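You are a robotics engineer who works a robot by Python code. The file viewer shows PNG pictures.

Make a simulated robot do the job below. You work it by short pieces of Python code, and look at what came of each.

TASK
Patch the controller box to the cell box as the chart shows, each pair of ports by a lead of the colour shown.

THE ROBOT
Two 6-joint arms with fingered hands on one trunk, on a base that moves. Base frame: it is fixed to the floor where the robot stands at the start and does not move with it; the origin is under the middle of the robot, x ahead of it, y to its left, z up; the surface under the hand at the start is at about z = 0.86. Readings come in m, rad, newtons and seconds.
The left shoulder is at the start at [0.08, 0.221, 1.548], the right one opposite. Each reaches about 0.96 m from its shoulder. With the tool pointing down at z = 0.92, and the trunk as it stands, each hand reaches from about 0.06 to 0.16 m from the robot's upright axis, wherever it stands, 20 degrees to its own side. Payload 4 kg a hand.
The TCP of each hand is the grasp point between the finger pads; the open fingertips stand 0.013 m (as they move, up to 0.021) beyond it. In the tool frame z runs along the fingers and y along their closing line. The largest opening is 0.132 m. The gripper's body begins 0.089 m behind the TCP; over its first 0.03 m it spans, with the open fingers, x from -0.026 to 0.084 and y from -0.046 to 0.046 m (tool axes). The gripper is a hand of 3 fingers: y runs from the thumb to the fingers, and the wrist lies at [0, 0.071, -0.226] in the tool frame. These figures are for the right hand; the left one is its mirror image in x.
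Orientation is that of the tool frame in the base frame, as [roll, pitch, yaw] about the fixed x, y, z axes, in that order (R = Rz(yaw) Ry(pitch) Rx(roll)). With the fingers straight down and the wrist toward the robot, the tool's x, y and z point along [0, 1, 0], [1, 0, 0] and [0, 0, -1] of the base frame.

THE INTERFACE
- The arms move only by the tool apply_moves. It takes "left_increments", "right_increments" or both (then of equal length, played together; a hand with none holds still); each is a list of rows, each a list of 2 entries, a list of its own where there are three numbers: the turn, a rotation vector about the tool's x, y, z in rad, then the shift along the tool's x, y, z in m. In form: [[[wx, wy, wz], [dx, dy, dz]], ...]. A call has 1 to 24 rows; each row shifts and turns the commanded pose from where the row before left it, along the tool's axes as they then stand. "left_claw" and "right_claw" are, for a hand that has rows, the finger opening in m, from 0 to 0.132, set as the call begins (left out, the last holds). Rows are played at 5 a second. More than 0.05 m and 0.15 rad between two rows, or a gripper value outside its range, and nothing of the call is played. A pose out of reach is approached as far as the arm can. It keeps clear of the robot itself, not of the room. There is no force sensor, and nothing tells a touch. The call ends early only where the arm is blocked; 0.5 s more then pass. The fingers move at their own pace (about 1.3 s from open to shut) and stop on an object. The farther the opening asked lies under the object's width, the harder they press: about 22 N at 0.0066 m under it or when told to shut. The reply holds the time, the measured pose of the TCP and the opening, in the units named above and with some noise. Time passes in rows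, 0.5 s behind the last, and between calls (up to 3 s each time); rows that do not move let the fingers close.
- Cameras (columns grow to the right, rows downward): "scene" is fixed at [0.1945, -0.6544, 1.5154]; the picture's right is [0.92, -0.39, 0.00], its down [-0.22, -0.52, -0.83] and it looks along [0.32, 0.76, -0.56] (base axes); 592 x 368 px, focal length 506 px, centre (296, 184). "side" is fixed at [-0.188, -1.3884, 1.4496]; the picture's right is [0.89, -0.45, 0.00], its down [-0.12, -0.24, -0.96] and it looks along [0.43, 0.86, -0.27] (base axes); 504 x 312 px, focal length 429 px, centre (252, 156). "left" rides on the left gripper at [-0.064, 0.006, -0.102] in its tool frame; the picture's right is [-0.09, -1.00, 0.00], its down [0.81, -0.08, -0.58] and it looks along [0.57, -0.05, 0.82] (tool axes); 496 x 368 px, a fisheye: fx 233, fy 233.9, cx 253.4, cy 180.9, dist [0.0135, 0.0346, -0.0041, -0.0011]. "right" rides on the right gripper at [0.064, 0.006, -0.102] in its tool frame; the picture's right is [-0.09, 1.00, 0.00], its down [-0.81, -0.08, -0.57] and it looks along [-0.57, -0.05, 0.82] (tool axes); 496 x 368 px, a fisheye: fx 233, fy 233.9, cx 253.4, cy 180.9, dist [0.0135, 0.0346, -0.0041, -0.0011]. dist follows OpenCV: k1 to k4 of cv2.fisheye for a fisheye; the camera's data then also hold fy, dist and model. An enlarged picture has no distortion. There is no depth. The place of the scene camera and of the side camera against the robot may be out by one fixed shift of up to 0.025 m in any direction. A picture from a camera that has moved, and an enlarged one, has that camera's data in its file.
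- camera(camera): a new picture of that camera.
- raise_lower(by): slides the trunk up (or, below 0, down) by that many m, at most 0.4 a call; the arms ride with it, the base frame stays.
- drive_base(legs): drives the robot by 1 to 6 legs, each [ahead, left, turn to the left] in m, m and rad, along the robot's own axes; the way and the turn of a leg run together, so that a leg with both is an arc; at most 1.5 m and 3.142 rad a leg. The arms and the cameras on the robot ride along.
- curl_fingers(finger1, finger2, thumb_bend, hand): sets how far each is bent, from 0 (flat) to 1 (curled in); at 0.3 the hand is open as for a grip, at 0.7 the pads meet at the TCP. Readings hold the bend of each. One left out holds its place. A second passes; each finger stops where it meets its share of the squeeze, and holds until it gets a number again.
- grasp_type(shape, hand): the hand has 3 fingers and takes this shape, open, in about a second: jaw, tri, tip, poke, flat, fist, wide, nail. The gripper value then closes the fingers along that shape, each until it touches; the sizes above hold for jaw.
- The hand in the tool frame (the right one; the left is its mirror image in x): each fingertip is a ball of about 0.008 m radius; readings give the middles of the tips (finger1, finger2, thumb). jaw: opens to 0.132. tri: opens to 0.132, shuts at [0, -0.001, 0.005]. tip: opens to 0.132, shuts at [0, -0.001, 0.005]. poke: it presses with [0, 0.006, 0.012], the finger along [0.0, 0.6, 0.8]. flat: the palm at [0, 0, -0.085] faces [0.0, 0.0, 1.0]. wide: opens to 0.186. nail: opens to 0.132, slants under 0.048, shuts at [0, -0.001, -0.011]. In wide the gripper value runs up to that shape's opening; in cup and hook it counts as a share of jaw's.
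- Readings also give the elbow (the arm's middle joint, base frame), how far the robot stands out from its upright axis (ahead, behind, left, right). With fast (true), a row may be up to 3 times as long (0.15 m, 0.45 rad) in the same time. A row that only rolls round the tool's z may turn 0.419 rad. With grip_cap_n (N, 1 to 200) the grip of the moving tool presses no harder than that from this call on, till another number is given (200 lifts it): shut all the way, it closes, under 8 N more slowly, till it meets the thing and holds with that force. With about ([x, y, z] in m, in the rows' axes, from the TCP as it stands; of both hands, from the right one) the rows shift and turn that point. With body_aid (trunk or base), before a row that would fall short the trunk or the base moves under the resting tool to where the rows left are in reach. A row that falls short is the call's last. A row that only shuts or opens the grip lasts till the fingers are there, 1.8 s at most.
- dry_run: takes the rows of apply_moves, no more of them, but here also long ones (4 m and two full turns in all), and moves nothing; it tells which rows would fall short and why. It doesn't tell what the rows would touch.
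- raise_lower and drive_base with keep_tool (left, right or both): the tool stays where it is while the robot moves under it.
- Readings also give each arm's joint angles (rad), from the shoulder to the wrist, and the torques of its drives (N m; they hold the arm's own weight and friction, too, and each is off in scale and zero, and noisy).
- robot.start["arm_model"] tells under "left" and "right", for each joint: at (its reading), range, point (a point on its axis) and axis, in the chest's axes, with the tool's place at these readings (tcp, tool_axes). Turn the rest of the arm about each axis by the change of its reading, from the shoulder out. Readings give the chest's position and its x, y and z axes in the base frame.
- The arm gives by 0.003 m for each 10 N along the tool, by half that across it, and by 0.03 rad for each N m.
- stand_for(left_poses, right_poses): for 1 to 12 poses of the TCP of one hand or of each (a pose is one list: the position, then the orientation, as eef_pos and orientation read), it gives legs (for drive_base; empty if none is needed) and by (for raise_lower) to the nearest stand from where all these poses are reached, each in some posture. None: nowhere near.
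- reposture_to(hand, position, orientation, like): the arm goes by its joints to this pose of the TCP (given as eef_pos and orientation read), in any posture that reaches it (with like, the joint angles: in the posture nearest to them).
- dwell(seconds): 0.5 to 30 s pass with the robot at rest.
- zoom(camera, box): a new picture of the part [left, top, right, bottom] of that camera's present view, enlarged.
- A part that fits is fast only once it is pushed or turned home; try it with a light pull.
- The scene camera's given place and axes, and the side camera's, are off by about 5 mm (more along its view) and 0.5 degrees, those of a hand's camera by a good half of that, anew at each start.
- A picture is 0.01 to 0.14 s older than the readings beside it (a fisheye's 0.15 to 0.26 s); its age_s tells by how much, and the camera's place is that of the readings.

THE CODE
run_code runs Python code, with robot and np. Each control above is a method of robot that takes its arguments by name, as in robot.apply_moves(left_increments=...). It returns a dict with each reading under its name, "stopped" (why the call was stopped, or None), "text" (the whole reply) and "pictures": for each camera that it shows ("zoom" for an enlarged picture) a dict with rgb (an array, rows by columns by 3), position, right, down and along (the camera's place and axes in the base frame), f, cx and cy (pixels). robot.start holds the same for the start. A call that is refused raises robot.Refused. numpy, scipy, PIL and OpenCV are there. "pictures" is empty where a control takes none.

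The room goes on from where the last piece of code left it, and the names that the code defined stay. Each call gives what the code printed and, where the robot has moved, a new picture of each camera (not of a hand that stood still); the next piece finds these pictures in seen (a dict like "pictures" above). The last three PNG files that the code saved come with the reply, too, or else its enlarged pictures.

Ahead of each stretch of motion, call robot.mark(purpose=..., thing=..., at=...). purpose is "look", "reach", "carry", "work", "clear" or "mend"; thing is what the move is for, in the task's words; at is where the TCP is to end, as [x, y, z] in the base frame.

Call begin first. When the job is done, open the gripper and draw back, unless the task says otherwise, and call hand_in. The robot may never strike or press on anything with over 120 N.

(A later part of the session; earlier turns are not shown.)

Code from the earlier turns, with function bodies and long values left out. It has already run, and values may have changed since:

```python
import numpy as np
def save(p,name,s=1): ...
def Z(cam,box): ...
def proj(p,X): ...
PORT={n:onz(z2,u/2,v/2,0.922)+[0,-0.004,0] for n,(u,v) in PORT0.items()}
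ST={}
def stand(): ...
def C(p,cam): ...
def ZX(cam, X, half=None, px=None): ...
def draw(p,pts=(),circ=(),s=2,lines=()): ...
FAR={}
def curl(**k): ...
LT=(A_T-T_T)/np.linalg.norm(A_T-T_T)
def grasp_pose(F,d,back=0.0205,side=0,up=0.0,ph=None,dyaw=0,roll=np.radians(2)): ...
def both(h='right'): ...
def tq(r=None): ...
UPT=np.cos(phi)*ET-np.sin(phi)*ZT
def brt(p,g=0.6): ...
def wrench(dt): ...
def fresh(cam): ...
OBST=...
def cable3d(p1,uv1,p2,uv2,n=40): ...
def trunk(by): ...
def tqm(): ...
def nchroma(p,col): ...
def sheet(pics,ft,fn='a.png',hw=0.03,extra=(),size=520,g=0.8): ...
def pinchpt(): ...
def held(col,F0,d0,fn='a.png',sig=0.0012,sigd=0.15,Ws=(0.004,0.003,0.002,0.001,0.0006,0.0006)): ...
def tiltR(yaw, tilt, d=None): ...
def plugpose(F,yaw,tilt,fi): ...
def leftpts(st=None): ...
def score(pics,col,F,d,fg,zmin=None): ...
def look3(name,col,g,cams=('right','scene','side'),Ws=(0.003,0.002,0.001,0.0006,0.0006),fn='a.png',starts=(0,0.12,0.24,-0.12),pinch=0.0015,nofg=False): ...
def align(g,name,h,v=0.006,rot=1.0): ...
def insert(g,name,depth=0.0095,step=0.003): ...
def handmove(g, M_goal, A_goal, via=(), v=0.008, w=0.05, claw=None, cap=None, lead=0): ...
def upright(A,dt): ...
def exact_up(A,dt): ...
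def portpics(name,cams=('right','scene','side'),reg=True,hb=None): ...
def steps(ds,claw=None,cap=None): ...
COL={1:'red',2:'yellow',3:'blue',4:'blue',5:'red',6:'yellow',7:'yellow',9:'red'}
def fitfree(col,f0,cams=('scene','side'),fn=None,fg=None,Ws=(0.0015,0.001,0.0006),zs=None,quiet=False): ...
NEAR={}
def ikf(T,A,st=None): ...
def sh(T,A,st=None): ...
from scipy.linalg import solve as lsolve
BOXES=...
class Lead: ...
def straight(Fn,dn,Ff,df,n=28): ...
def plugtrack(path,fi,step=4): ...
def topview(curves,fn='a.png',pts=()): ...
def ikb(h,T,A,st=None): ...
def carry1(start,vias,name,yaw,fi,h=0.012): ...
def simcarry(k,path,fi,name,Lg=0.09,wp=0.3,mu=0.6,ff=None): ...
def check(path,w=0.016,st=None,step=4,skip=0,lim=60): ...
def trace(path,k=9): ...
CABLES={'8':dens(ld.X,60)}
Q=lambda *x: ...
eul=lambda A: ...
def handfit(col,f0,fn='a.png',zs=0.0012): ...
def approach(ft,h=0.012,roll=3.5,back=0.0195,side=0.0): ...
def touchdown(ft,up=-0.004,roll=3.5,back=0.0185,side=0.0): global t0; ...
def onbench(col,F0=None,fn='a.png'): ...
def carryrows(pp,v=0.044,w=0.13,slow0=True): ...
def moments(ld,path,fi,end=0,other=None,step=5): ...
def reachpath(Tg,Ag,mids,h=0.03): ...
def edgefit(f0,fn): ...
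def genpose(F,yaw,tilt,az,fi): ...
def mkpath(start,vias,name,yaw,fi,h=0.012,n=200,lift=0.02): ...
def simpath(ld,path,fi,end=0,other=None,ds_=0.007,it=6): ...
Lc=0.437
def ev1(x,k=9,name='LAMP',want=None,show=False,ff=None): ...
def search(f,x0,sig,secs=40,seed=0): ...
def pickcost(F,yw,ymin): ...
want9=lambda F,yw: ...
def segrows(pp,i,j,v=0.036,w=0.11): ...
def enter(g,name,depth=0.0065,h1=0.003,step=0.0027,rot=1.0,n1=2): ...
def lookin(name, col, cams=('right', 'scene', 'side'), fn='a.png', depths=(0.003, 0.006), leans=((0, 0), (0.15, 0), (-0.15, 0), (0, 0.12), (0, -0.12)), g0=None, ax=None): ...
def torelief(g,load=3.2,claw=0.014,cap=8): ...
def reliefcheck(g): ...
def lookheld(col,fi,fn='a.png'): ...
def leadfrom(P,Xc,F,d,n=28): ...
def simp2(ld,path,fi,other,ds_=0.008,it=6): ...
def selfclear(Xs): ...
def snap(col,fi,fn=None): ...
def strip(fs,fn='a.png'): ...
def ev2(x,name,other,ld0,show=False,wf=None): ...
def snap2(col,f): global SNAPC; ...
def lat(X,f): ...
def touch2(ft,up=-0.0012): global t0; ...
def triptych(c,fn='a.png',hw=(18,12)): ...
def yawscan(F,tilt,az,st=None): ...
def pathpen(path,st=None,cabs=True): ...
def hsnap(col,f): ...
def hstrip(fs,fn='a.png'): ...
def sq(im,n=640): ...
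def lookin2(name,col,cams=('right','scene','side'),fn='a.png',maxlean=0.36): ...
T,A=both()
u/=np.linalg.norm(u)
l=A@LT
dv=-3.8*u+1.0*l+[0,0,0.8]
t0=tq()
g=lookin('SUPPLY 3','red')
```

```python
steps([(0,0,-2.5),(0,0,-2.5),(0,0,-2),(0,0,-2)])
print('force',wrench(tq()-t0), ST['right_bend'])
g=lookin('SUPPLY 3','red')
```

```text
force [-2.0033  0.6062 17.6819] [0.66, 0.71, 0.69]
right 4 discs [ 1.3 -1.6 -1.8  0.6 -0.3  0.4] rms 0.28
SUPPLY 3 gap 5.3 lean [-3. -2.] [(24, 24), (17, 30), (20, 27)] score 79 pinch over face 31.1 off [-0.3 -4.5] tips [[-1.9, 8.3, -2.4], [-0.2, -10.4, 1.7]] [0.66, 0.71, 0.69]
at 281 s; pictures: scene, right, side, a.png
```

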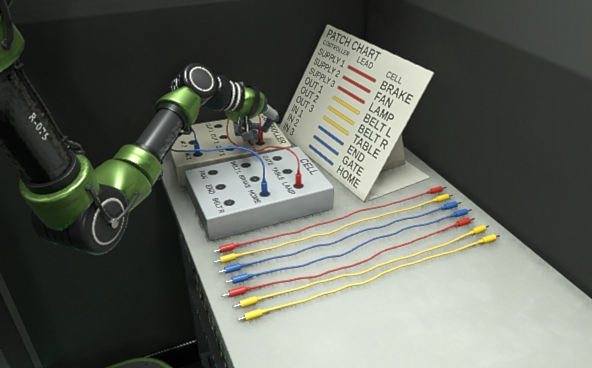

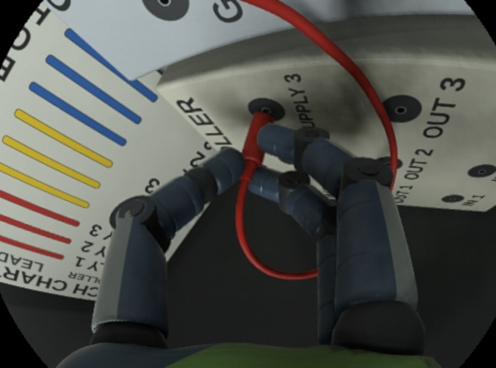

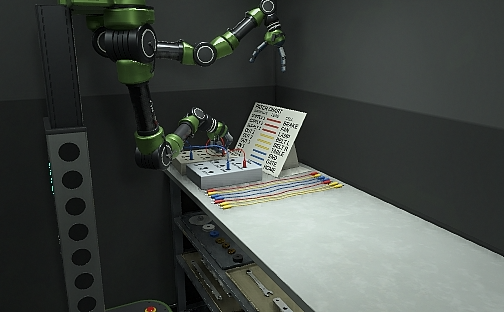

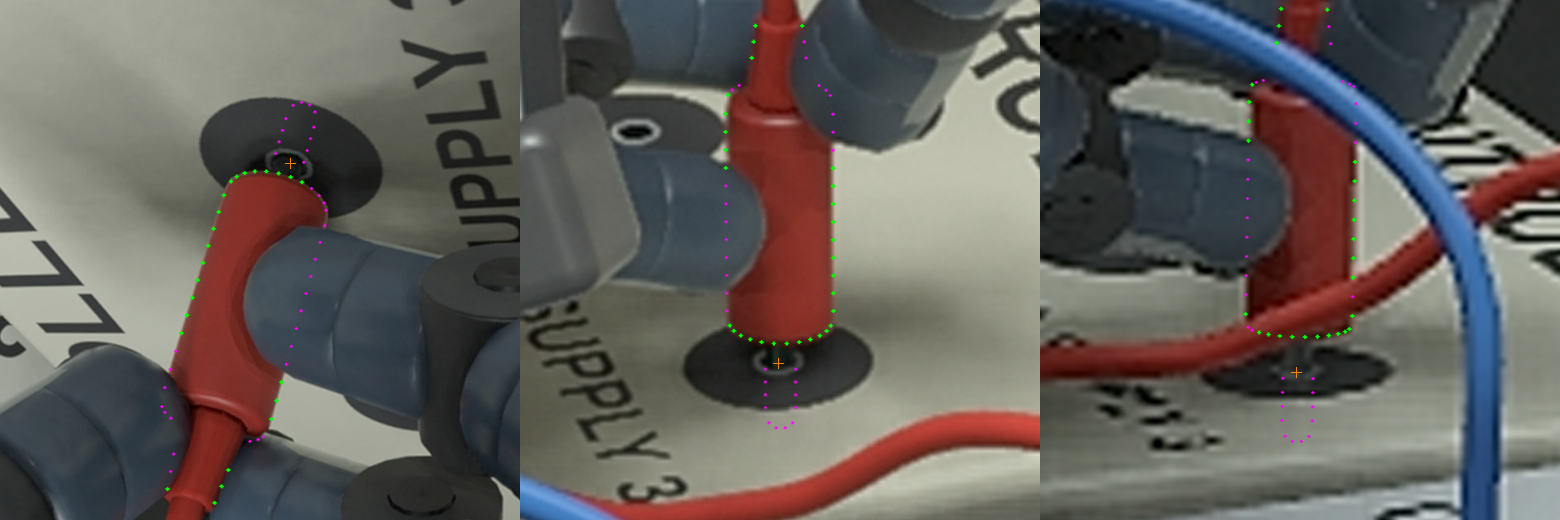

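```python
steps([(-1.3,-0.9,0),(-1.3,-0.9,0)])
print('force',wrench(tq()-t0), ST['right_bend'])
g=lookin('SUPPLY 3','red')
```

```text
force [ 0.877   2.3201 10.3765] [0.66, 0.71, 0.69]
right 4 discs [ 1.3 -2.1 -0.3  2.1  0.3  2.5] rms 0.98
SUPPLY 3 gap 0.1 lean [-0.3 -1.9] [(25, 25), (24, 30), (16, 28)] score 80 pinch over face 30.9 off [-0.9 -4.2] tips [[-0.0, 9.1, -2.2], [-1.6, -9.8, 3.0]] [0.66, 0.71, 0.69]
at 282 s; pictures: scene, right, side, a.png
```

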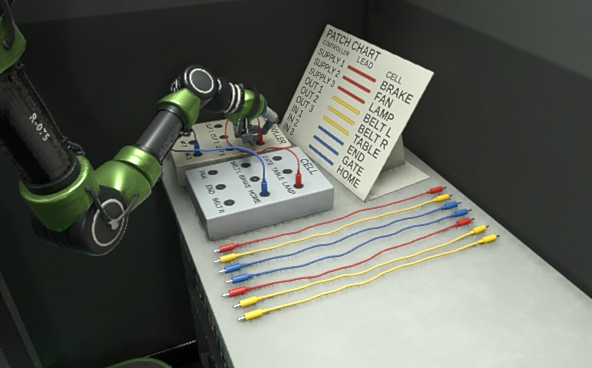

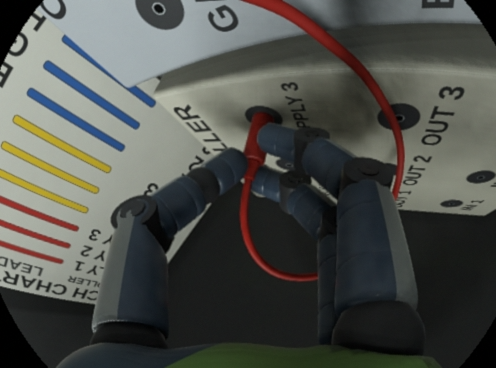

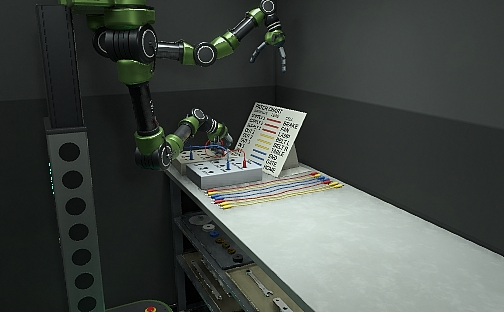

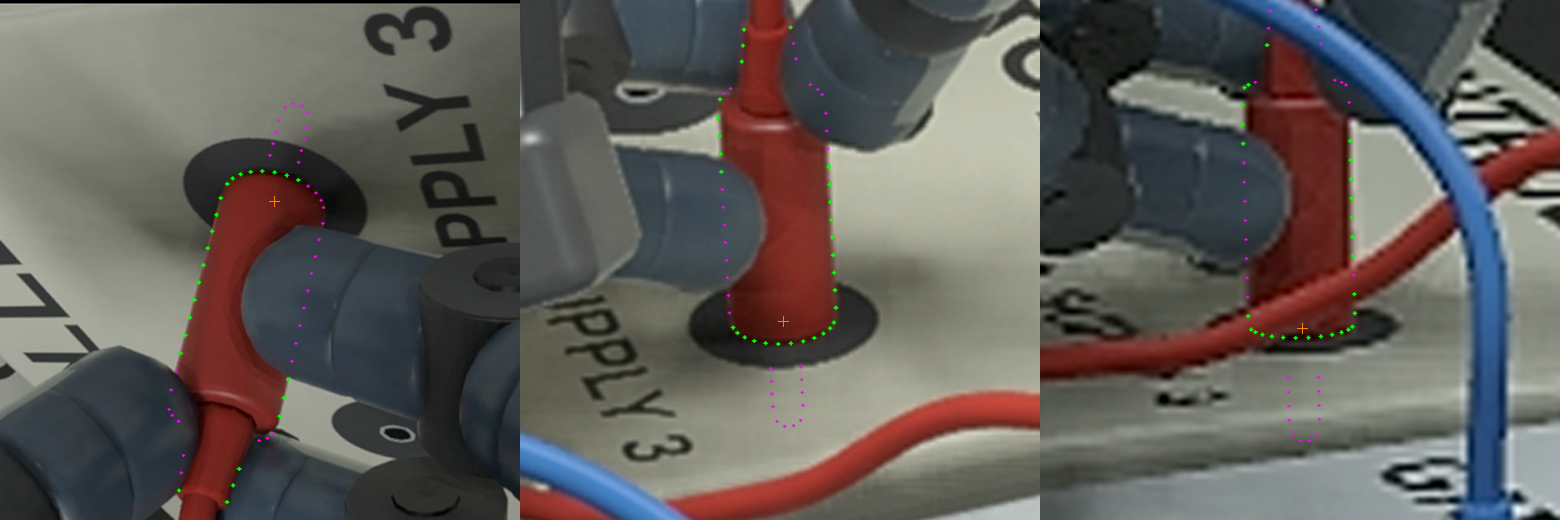

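```python
steps([(0.6,0.3,3.5),(0.6,0.3,3.5),(0.4,0.2,3),(0,0,2.5)])
print('force',wrench(tq()-t0), ST['right_bend'])
g=lookin('SUPPLY 3','red')
pl=C(fresh('left'),'left'); u,v=proj(pl,PORT['SUPPLY 3']+[-0.03,-0.06,0.05])[0]
zl=C(Z('left',[u-70,v-60,u+70,v+60]),'left'); save(sq(brt(zl,0.6)['rgb'],800),'b.png')
```

```text
force [ 1.5693 -0.4846 -3.5037] [0.65, 0.69, 0.74]
right 5 discs [ 0.6 -2.2 -0.8  1.4 -0.3  1.8] rms 0.14
SUPPLY 3 gap 0.5 lean [2.4 0.8] [(25, 29), (27, 31), (20, 28)] score 86 pinch over face 33.8 off [-0.3 -6.2] tips [[0.9, 10.3, -2.0], [-0.6, -7.1, 3.5]] [0.65, 0.69, 0.74]
at 284 s; pictures: scene, right, side, a.png, b.png
```

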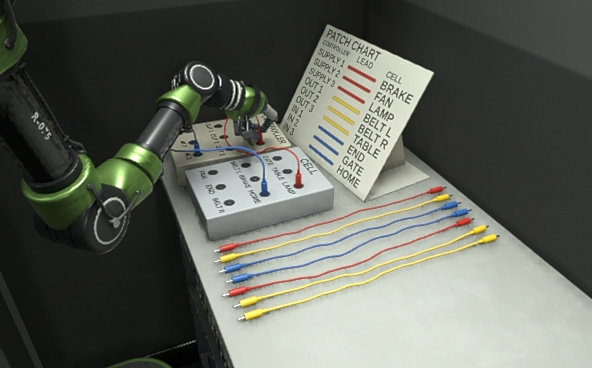

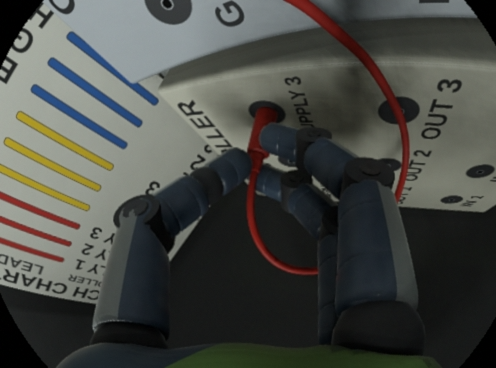

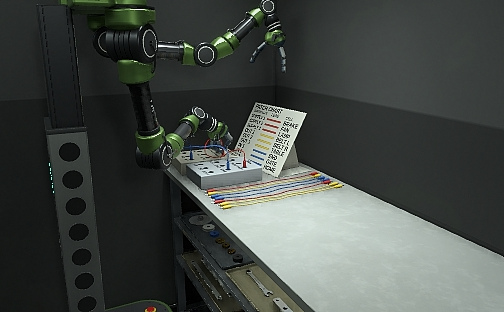

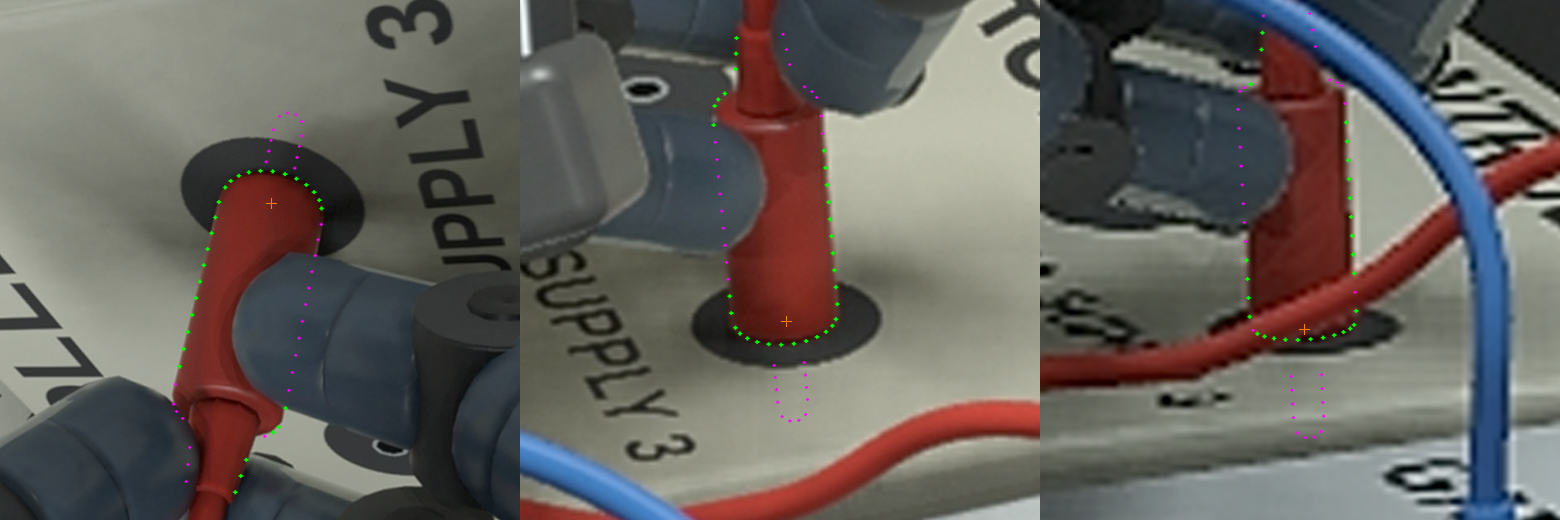

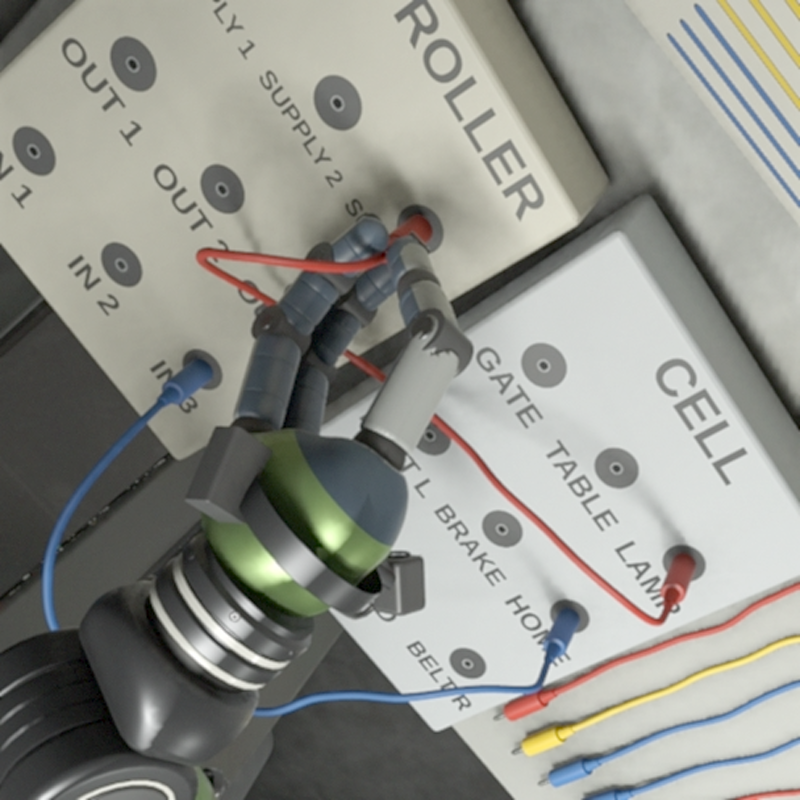

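```python
for k in range(1,8): print(k,COL[k],NEAR[k]['F'].round(4),np.degrees(np.arctan2(NEAR[k]['d'][1],NEAR[k]['d'][0])).round(1),FAR[k]['F'].round(3))
def plugpts(f,n=40):
    s=np.linspace(-0.0135,0.06,n*2); r=np.where(s<0,0.002,np.where(s<=0.028,0.00615,np.where(s<=0.039,0.0036-(s-0.028)*0.08,0.00175))); return f['F'][None]-s[:,None]*f['d'][None],r,s
def plugdist(P,R,f):
    e=P-f['F']; s=-e@f['d']; rho=np.linalg.norm(e+s[:,None]*f['d'],axis=1); o=[]
    for a,b,r in((-0.0135,0,0.002),(0,0.028,0.00615),(0.028,0.039,0.0033),(0.039,0.08,0.00175)):
        o.append(np.hypot(np.maximum(np.maximum(a-s,s-b),0),np.maximum(rho-r,0)))
    return np.min(o,axis=0)-R
tipsO=np.array([[0.012,0.0148,0.0046],[-0.012,0.0148,0.0046],[0,-0.0152,0.0046]])
def fing0(T,A):
    P=[];R=[]
    for t,sg in zip(tipsO,(1,1,-1)):
        pts=[t,t+[0,sg*0.015,-0.016],np.array([t[0],sg*0.044,-0.046])]
        for a,b,r in zip(pts[:-1],pts[1:],(0.008,0.0092) if sg>0 else(0.009,0.0098)):
            for s in np.linspace(0,1,12): P.append(a+s*(b-a)); R.append(r)
    return T+np.array(P)@A.T,np.array(R)
f7=dict(NEAR[7]); f6=dict(NEAR[6])
for ph in (26,30,34):
  for back in (0.018,0.020,0.022,0.024):
    o=[]
    for side in (0.0015,0.003,0.0045,0.006):
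        T,A=grasp_pose(f7['F'],f7['d'],back=back,side=side,ph=np.radians(ph),roll=np.radians(2.5),up=0.0005); P,R=fing0(T,A); o.append(plugdist(P,R,dict(F=np.r_[f6['F'][:2],0.86615],d=f6['d']*[1,1,0])).min()*1e3)
    print(ph,back,np.round(o,1))
```

```text
1 red [0.3519 0.0659 0.866 ] -179.4 [0.845 0.069 0.866]
2 yellow [0.345 0.038 0.866] 179.8 [0.844 0.038 0.866]
3 blue [0.345  0.0083 0.866 ] -179.9 [0.853 0.009 0.866]
4 blue [ 0.345  -0.0209  0.866 ] 179.7 [ 0.853 -0.02   0.866]
5 red [ 0.3341 -0.0506  0.866 ] -179.6 [ 0.843 -0.047  0.866]
6 yellow [ 0.3449 -0.0803  0.866 ] -179.6 [ 0.854 -0.078  0.866]
7 yellow [ 0.3448 -0.1097  0.866 ] -179.8 [ 0.854 -0.108  0.866]
26 0.018 [-1.9 -0.9  0.2  1.2]
26 0.02 [-1.9 -0.9  0.2  1.2]
26 0.022 [-1.9 -0.8  0.2  1.3]
26 0.024 [-1.7 -0.6  0.5  1.6]
30 0.018 [-1.6 -0.6  0.5  1.5]
30 0.02 [-1.6 -0.6  0.5  1.5]
30 0.022 [-1.6 -0.6  0.5  1.6]
30 0.024 [-1.5 -0.5  0.6  1.8]
34 0.018 [-1.4 -0.3  0.8  1.8]
34 0.02 [-1.4 -0.3  0.8  1.8]
34 0.022 [-1.4 -0.3  0.8  1.8]
34 0.024 [-1.4 -0.3  0.8  1.9]
at 284 s; pictures: none, as the robot has not moved
```

```python
import inspect
T,A=both(); print(T,A, ST['right_bend'], stand())
ps=fresh('scene'); pl=fresh('left'); pr=fresh('right')
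a=C(ZX('scene',[0.48,0.3,0.98],px=110),'scene'); save(brt(a,0.8),'a.png')
b=C(ZX('left',[0.48,0.3,0.98],px=70),'left'); save(brt(b,0.8),'b.png')
save(brt(pr,0.8),'c.png',1.6)
print(pl['position'],pl['along'])
```

```text
[0.5338 0.3288 0.9579] [[-0.1593 -0.8953  0.4159]
 [-0.8364  0.3463  0.425 ]
 [-0.5245 -0.2801 -0.804 ]] [0.65, 0.69, 0.74] (0.0044, 0.1649, 0.002, 1.4188)
[0.8006 0.3489 1.4143] [-0.5153 -0.3629 -0.7764]
at 284 s; pictures: a.png, b.png, c.png
```

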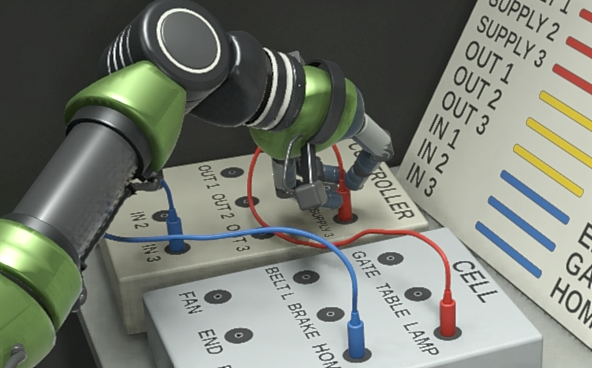

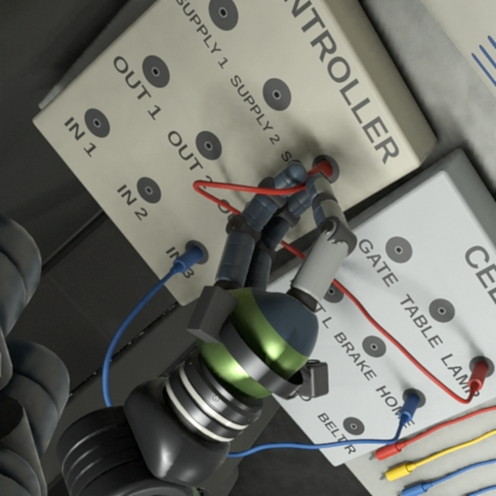

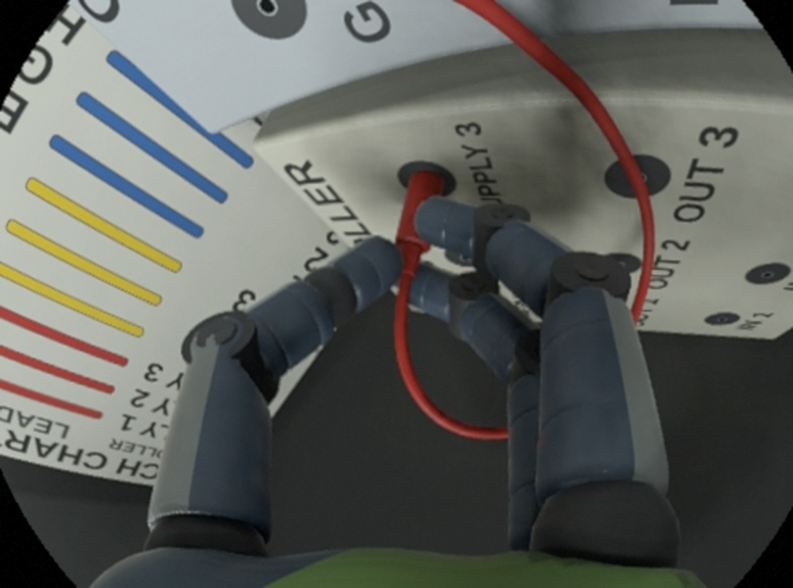

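```python
T,A=both()
robot.mark(purpose='clear',thing='red lead in SUPPLY 3',at=(T+[-0.036,-0.040,0.035]).tolist())
t0=tq()
r=steps([(0,0,0),(-1,-1,0.5),(-4,-4.5,2),(-8,-9,5),(-9,-10,7),(-8,-9,10),(-5,-6,10)],claw=0.02,cap=10)
print(ST['right_eef_pos'],ST['right_gripper_width'],wrench(tq()-t0))
a=C(ZX('scene',[0.48,0.3,0.98],px=110),'scene'); save(brt(a,0.8),'a.png')
b=C(ZX('left',[0.48,0.3,0.98],px=70),'left'); save(brt(b,0.8),'b.png')
```

```text
[0.4983, 0.2867, 0.9921] 0.0197 [0.2995 1.6587 3.6383]
at 286 s; pictures: scene, right, side, a.png, b.png
```

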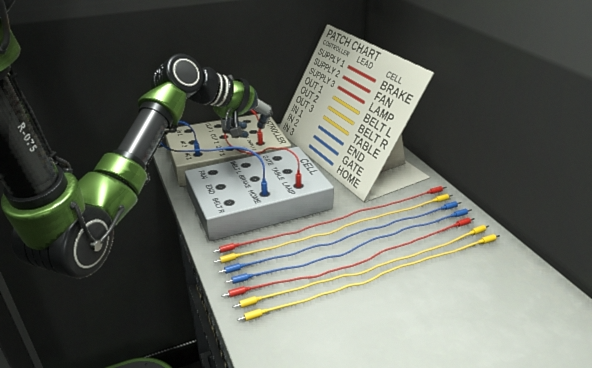

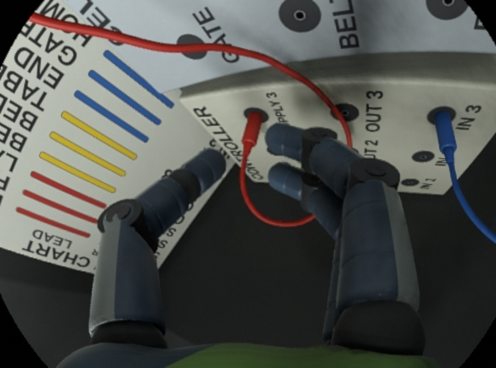

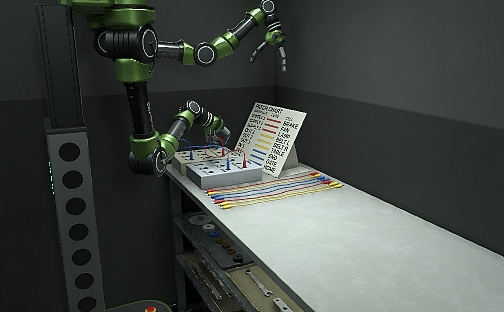

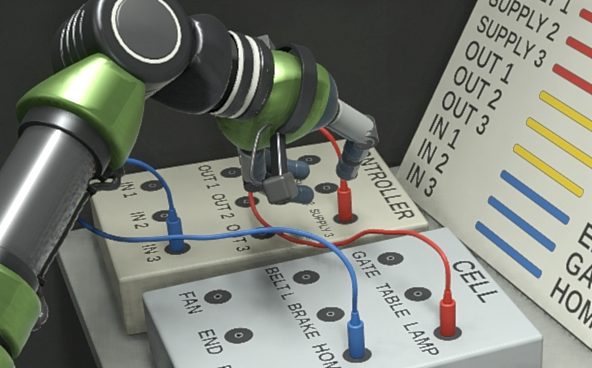

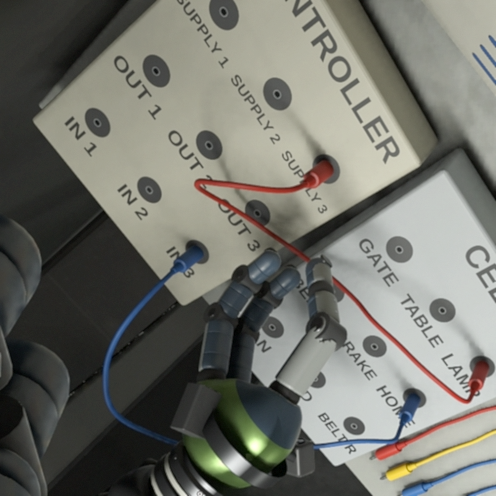

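```python
T,A=both()
robot.mark(purpose='clear',thing='red lead in SUPPLY 3',at=(T+[0,0,0.08]).tolist())
trunk(0.08); print(stand(),ST['right_eef_pos'])
pS=C(ZX('scene',[0.48,0.28,0.98],px=110),'scene'); save(brt(pS,0.8),'a.png',1.5)
pL=C(ZX('left',[0.48,0.28,0.98],px=60),'left'); save(brt(pL,0.8),'b.png',1.5)
pD=C(ZX('side',[0.48,0.28,0.98],px=50),'side'); save(brt(pD,0.8),'c.png',1.5)
```

```text
(0.0042, 0.1654, 0.002, 1.4991) [0.4989, 0.2872, 1.0728]
at 288 s; pictures: scene, right, left, side, a.png, b.png, c.png
```

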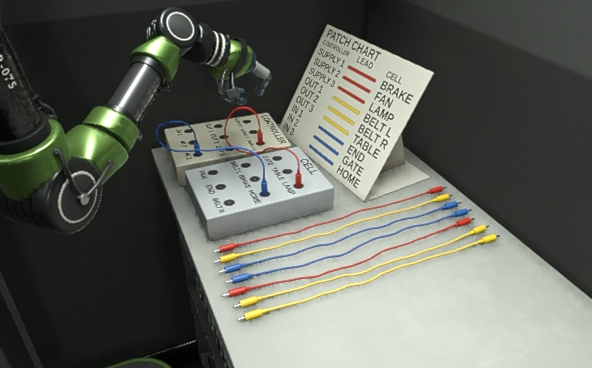

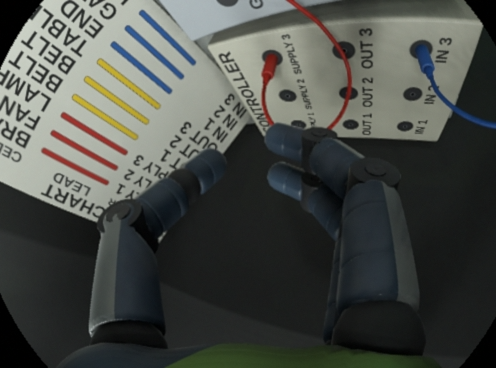

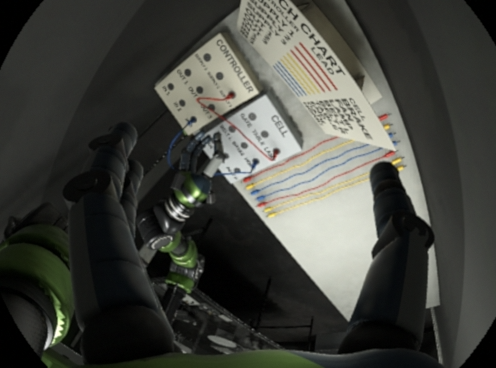

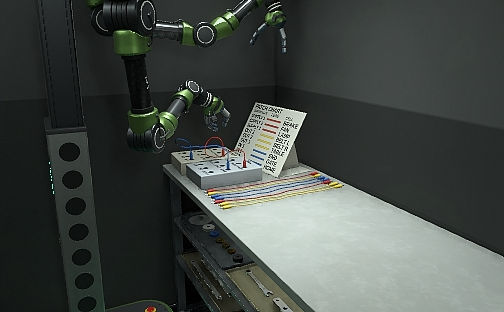

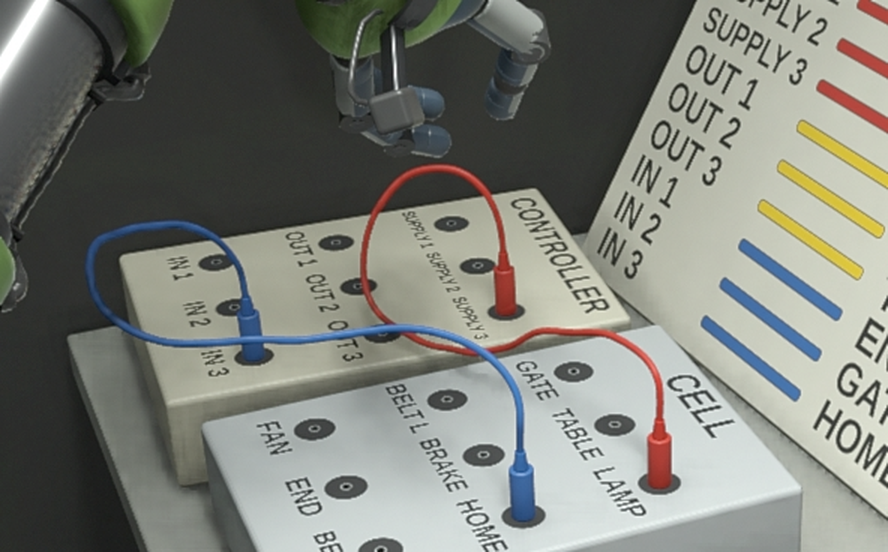

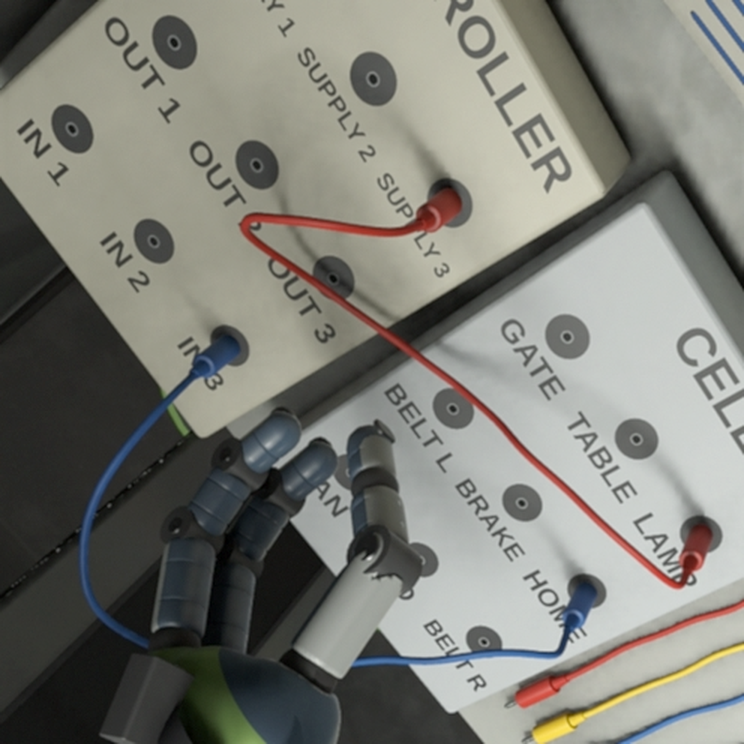

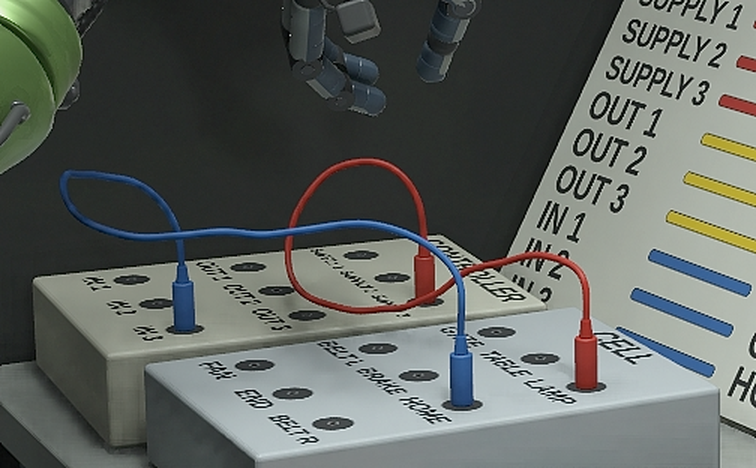

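```python
uvS=np.array([(503,255),(498,215),(480,183),(440,168),(400,183),(372,220),(363,265),(375,310),(410,340),(460,352),(500,347),(540,332),(600,334),(640,355),(659,395),(660,425)])/1.5
uvL=np.array([(420,222),(400,231),(360,232),(310,222),(265,216),(246,222),(260,245),(330,293),(400,345),(470,402),(520,450),(600,522),(660,572),(680,585),(690,572)])/1.5
X9=cable3d(pS,uvS,pL,uvL,40); print(X9[::2].round(3)); print('len',np.linalg.norm(np.diff(X9,axis=0),axis=1).sum(),Lc)
im=draw(brt(pD,0.8),lines=[X9,CABLES['8']]); save(im,'a.png',1.5)
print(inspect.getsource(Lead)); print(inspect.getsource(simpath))
```

```text
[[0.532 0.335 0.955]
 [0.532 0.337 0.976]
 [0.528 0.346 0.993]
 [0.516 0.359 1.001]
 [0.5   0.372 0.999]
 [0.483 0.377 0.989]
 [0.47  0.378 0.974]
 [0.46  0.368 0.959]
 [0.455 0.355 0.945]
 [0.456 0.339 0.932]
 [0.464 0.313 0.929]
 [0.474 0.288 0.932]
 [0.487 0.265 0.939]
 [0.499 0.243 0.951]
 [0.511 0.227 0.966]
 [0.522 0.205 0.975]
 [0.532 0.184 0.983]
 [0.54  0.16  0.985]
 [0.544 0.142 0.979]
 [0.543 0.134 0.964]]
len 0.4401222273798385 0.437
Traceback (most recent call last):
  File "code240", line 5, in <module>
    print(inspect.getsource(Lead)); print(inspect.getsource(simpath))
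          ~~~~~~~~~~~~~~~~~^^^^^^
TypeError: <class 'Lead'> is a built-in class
at 288 s; pictures: a.png
```

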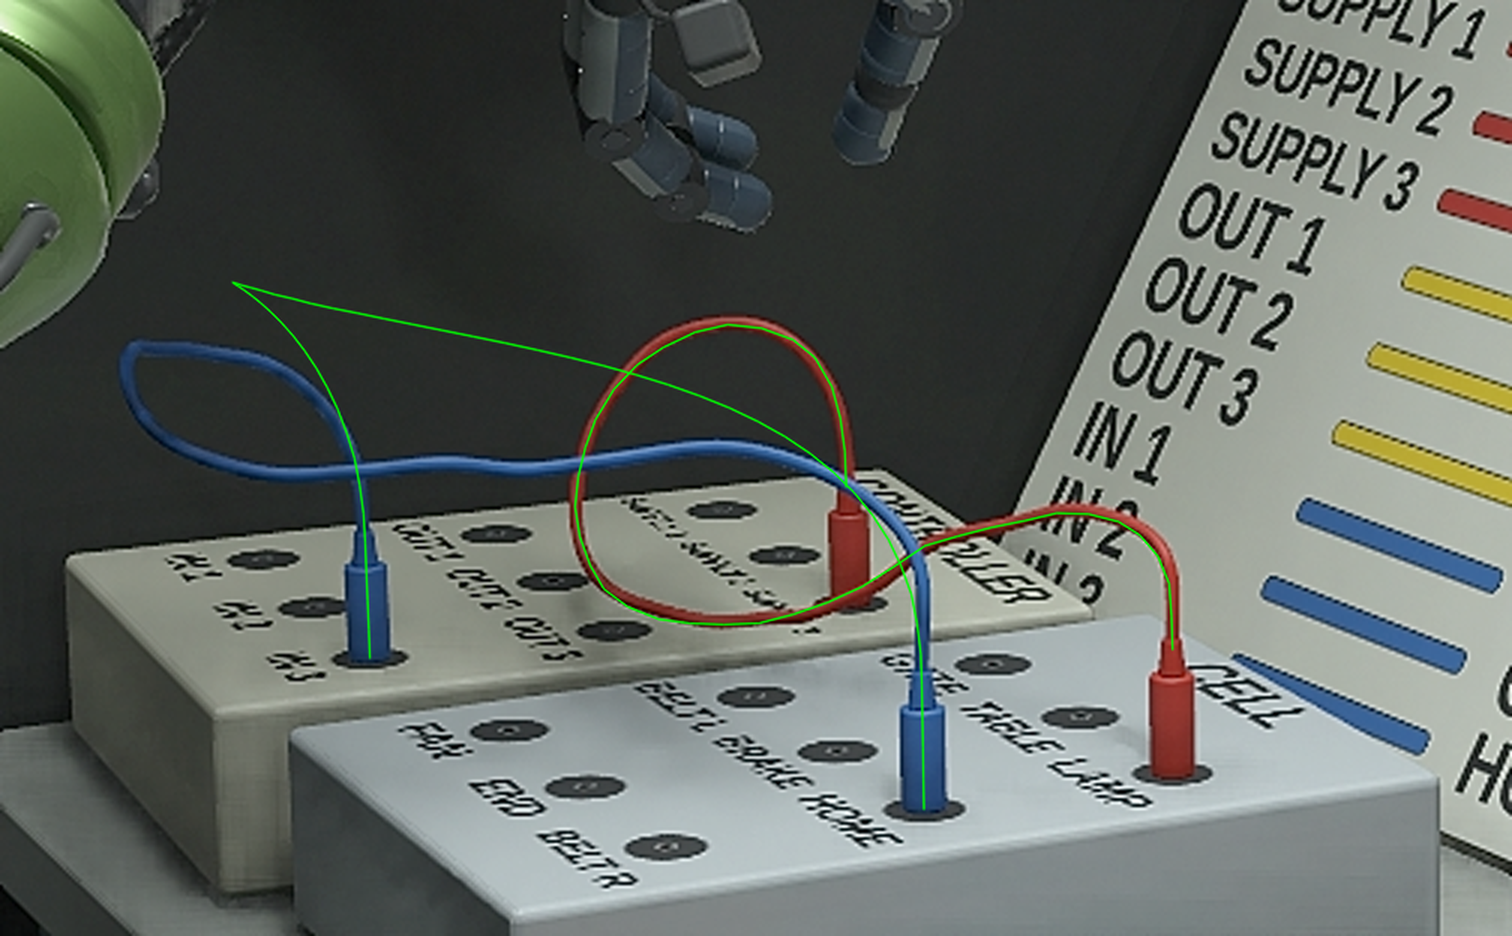

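```python
uvS8=np.array([(249,298),(245,270),(228,243),(195,227),(160,224),(120,231),(95,245),(90,275),(102,308),(135,334),(180,343),(240,340),(310,337),(380,330),(430,331),(475,346),(505,375),(519,410),(521,450)])/1.5
uvD8=np.array([(362,535),(355,470),(335,410),(295,370),(240,354),(180,350),(138,346),(125,375),(140,415),(185,450),(260,472),(350,470),(440,463),(540,468),(620,455),(720,444),(810,460),(880,505),(917,565),(922,670)])/3.0
X8=cable3d(pS,uvS8,pD,uvD8,40); print(X8[::2].round(3)); print('len',np.linalg.norm(np.diff(X8,axis=0),axis=1).sum())
im=draw(brt(pL,0.8),lines=[X9,X8]); save(im,'a.png',1.5)
print([m for m in dir(Lead) if m[0]!='_']); print(BOXES,OBST)
import importlib
for m in ('numba','jax','torch','cffi','ctypes','mujoco'): print(m, importlib.util.find_spec(m) is not None) if m!='mujoco' else None
import os,time; print(os.cpu_count())
```

```text
[[0.386 0.343 0.956]
 [0.386 0.354 0.974]
 [0.369 0.332 1.005]
 [0.348 0.324 1.018]
 [0.327 0.319 1.022]
 [0.304 0.291 1.032]
 [0.295 0.264 1.025]
 [0.298 0.24  1.017]
 [0.31  0.221 1.013]
 [0.326 0.207 1.013]
 [0.343 0.198 1.015]
 [0.361 0.193 1.015]
 [0.38  0.192 1.011]
 [0.397 0.183 1.014]
 [0.415 0.175 1.017]
 [0.431 0.164 1.018]
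 [0.449 0.158 1.014]
 [0.462 0.148 1.004]
 [0.468 0.135 0.992]
 [0.471 0.137 0.968]]
len 0.47014217646770046
['follow', 'sdf', 'step']
[(array([0.338, 0.098, 0.8  ]), array([0.602, 0.286, 0.92 ])), (array([0.33, 0.3 , 0.8 ]), array([0.595, 0.49 , 0.92 ]))] {'cell': ([0.335, 0.095, 0.86], [0.61, 0.29, 0.921]), 'ctrl': ([0.32, 0.29, 0.86], [0.61, 0.5, 0.921]), 'chart': ([0.68, 0.1, 0.86], [0.88, 0.5, 0.87]), 'table': ([0.297, -1.5, 0.5], [0.92, 0.52, 0.86]), 'back': ([0.915, -2, 0], [2, 2, 3]), 'left': ([-2, 0.515, 0], [2, 2, 3])}
numba False
jax False
torch False
cffi False
ctypes True
2
at 288 s; pictures: a.png
```

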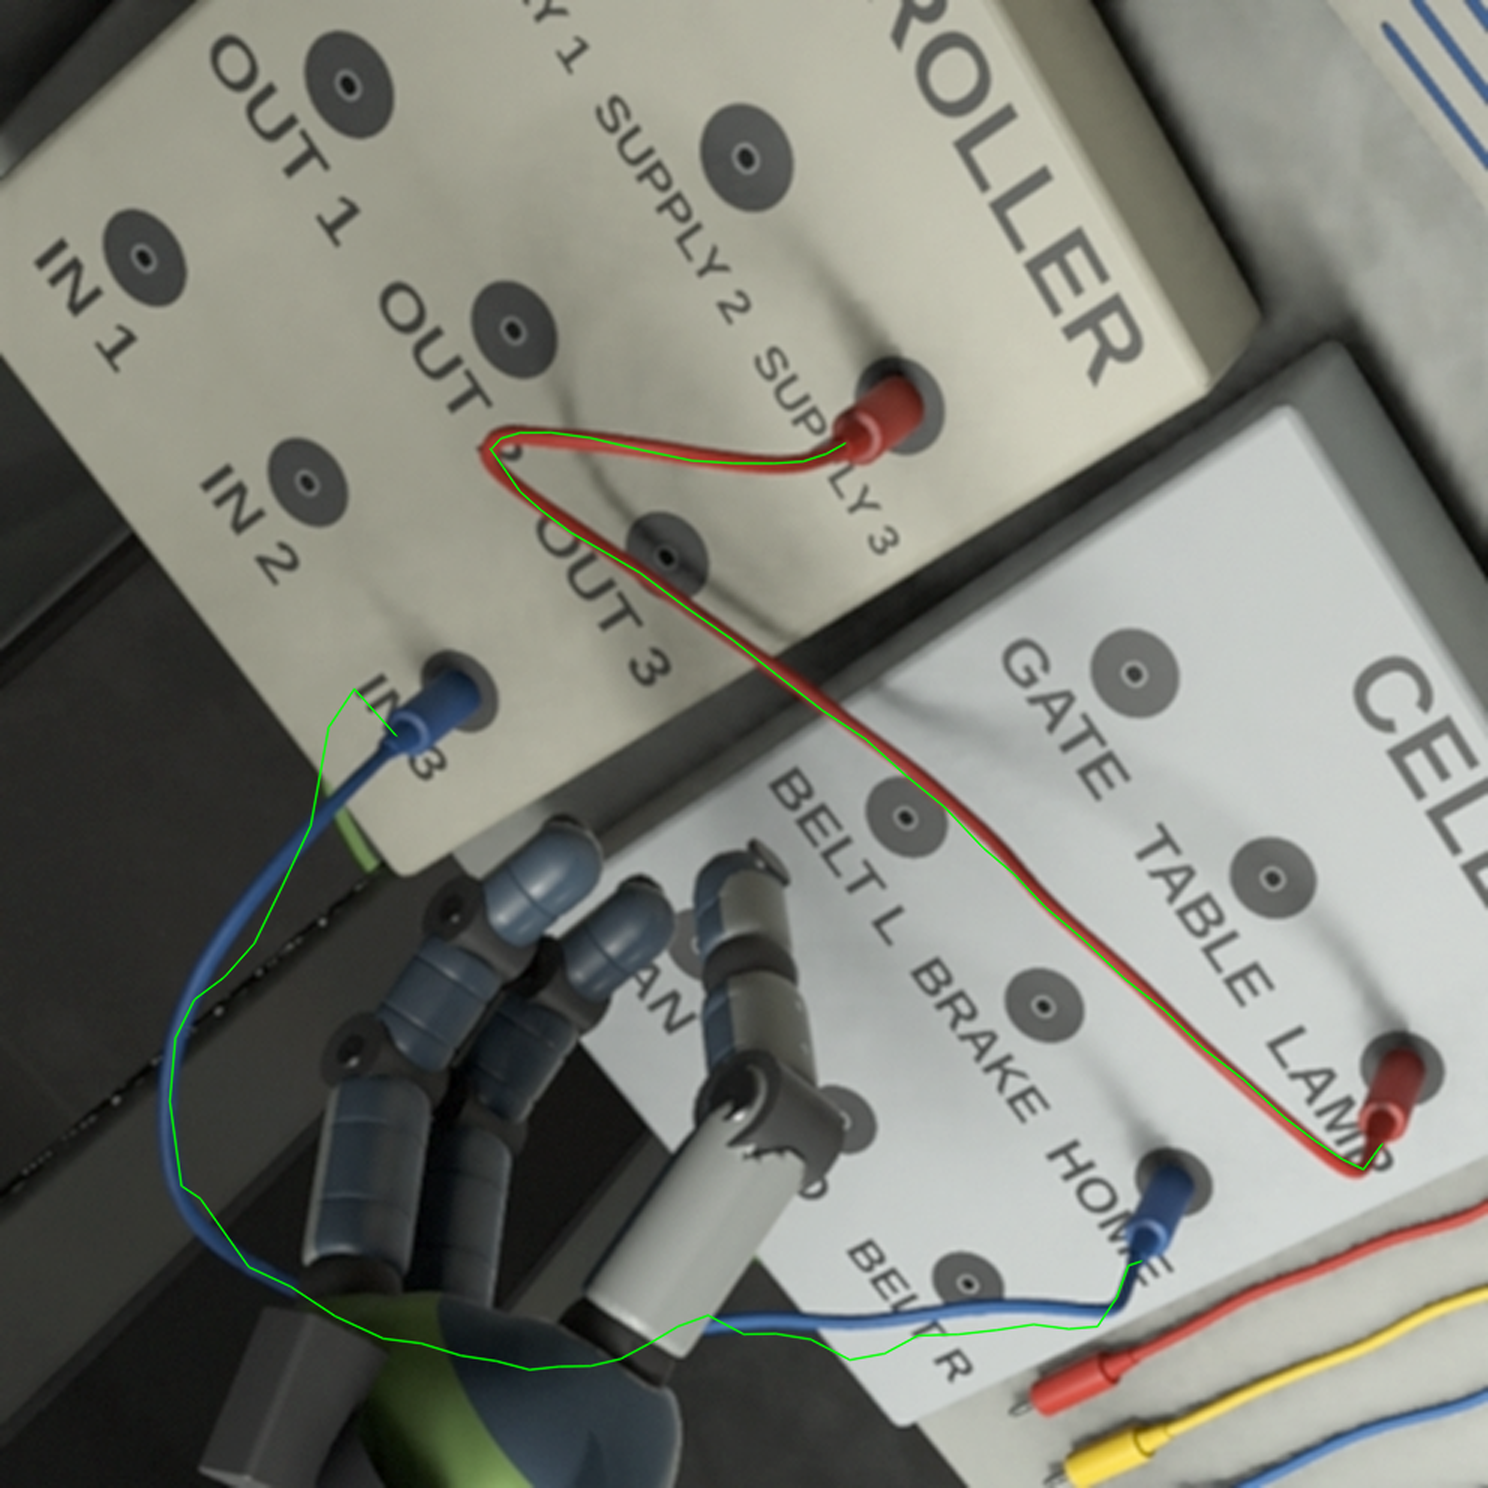

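```python
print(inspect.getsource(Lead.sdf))
from scipy.linalg import solveh_banded
def transport(u,v):
    x,y,z=v; U=u.tolist(); a=U[0]
    for b in U[1:]:
        k=(x*b[0]+y*b[1]+z*b[2])/(1+a[0]*b[0]+a[1]*b[1]+a[2]*b[2]); x-=k*(a[0]+b[0]); y-=k*(a[1]+b[1]); z-=k*(a[2]+b[2]); a=b
    return np.array([x,y,z])
def cr(a,b): return np.stack([a[...,1]*b[...,2]-a[...,2]*b[...,1],a[...,2]*b[...,0]-a[...,0]*b[...,2],a[...,0]*b[...,1]-a[...,1]*b[...,0]],-1)
class Rod(Lead):
    def setup(s,gj=0.7,Th=0.0):
        s.GJ=gj*s.EI/s.l[1:-1].sum(); s.Th=Th; s.v0=s.v1=None; s.obs=None; s.off=0.0; return s
    def rawtwist(s,u):
        v0=s.v0-u[0]*(s.v0@u[0]); v=transport(u,v0); return np.arctan2(cr(v,s.v1)@u[-1],v@(s.v1-u[-1]*(s.v1@u[-1])))
    def clamp(s,v0,v1,Th=None):
        s.v0,s.v1=np.array(v0,float),np.array(v1,float); e=np.diff(s.X,axis=0); u=e/np.linalg.norm(e,axis=1)[:,None]
        if Th is not None: s.Th=Th
        s.off=s.Th-s.rawtwist(u)
    def step(s,fix,it=14,damp=0.3):
        X0=s.X.copy(); X=s.X.copy(); idx=np.array(list(fix))%s.n; tg=np.array(list(fix.values())); ks=2e4; kc=3e2; I=np.eye(3)
        for k in range(it):
            H=s.KB.copy(); g=(s.KB@X.ravel()).reshape(-1,3); g[:,2]+=s.w; H4=H.reshape(s.n,3,s.n,3)
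            e=np.diff(X,axis=0); L=np.linalg.norm(e,axis=1); u=e/L[:,None]; f=ks*(L-s.l); g[1:]+=f[:,None]*u; g[:-1]-=f[:,None]*u
            if s.v1 is not None:
                a=s.rawtwist(u)+s.off; s.Th+=(a-s.Th+np.pi)%(2*np.pi)-np.pi
                kb=2*cr(u[:-1],u[1:])/(1+(u[:-1]*u[1:]).sum(1))[:,None]*s.GJ*s.Th; gm=-kb/(2*L[:-1,None]); gp=kb/(2*L[1:,None]); g[:-2]+=gm; g[2:]+=gp; g[1:-1]-=gm+gp
            uu=u[:,:,None]*u[:,None]; B=ks*uu+(np.clip(f,0,2)/L)[:,None,None]*(I-uu); i=np.arange(s.n-1)
            H4[i,:,i,:]+=B; H4[i+1,:,i+1,:]+=B; H4[i,:,i+1,:]-=B; H4[i+1,:,i,:]-=B
            d,n=s.sdf(X)
            if s.obs is not None:
                E=X[2:-2,None]-s.obs[0][None]; D=np.sqrt((E*E).sum(2)); j=(D-s.obs[1]).argmin(1); ii=np.arange(len(j)); d2=D[ii,j]-s.obs[1][j]; m=np.where(d2<d[2:-2])[0]; d[m+2]=d2[m]; n[m+2]=E[m,j[m]]/D[m,j[m]][:,None]
            c=d<0; N=np.where(c,-kc*d,0); g-=N[:,None]*n; nn=n[:,:,None]*n[:,None]; Dg=(kc*c)[:,None,None]*nn
            s.N=0.6*s.N+0.4*np.minimum(N,1.0); dx=X-X0; dt=dx-n*(dx*n).sum(1)[:,None]; kf=s.mu*s.N/np.sqrt((dt**2).sum(1)+1e-4**2); g+=kf[:,None]*dt; Dg+=kf[:,None,None]*(I-nn)+damp*I
            g[idx]+=ks*(X[idx]-tg); Dg[idx]+=ks*I; i=np.arange(s.n); H4[i,:,i,:]+=Dg
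            dX=-lsolve(H,g.ravel(),assume_a='pos',check_finite=False).reshape(-1,3); m=np.abs(dX).max(); X+=dX*min(1,0.004/max(m,1e-9))
        s.X=X
def resamp(Y,n):
    s=np.r_[0,np.cumsum(np.linalg.norm(np.diff(Y,axis=0),axis=1))]; u=np.linspace(0,s[-1],n); return np.c_[[np.interp(u,s,Y[:,k]) for k in range(3)]].T
UZ=np.array([0,0,0.039])
def rodfrom(Pa,Xc,Pb,Th,Lg=0.09,gj=0.7,n=28):
    X=np.r_[[Pa],resamp(np.r_[[Pa+UZ],Xc,[Pb+UZ]],n-2),[Pb]]; r=Rod(X,Lg=Lg,wp=0.4,mu=0.8,L=Lc).setup(gj); r.clamp([1,0,0],[1,0,0],Th); return r
def settle(r,Pa,Pb,k=12,it=10):
    for i in range(k): r.step({0:Pa,1:Pa+UZ,-1:Pb,-2:Pb+UZ},it,damp=0.1)
    return r
# sign check of the twist gradient
r=rodfrom(PORT['LAMP'],X9[::-1][2:-2],PORT['SUPPLY 3'],-3.0); U=lambda X:np.diff(X,axis=0)/np.linalg.norm(np.diff(X,axis=0),axis=1)[:,None]
X=r.X.copy(); a0=r.rawtwist(U(X)); X[18,0]+=1e-6; num=(r.rawtwist(U(X))-a0)/1e-6
u=U(r.X); L=np.linalg.norm(np.diff(r.X,axis=0),axis=1); kb=2*cr(u[:-1],u[1:])/(1+(u[:-1]*u[1:]).sum(1))[:,None]; g=np.zeros((28,3)); gm=-kb/(2*L[:-1,None]); gp=kb/(2*L[1:,None]); g[:-2]+=gm; g[2:]+=gp; g[1:-1]-=gm+gp
print(num,g[18,0])
```

```text
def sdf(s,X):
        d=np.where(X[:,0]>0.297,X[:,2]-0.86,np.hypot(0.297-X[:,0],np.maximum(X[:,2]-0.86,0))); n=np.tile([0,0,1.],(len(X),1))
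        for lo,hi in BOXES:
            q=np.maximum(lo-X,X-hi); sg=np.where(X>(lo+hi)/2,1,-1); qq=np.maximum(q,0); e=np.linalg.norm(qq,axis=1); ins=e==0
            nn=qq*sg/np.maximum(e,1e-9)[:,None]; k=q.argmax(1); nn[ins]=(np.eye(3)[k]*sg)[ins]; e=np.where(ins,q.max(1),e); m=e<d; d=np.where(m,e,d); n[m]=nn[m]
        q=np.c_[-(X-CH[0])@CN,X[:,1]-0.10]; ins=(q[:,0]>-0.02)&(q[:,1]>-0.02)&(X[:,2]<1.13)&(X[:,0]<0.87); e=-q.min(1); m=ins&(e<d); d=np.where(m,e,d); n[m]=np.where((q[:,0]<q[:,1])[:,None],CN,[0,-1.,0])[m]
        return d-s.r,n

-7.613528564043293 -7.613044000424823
at 288 s; pictures: none, as the robot has not moved
```

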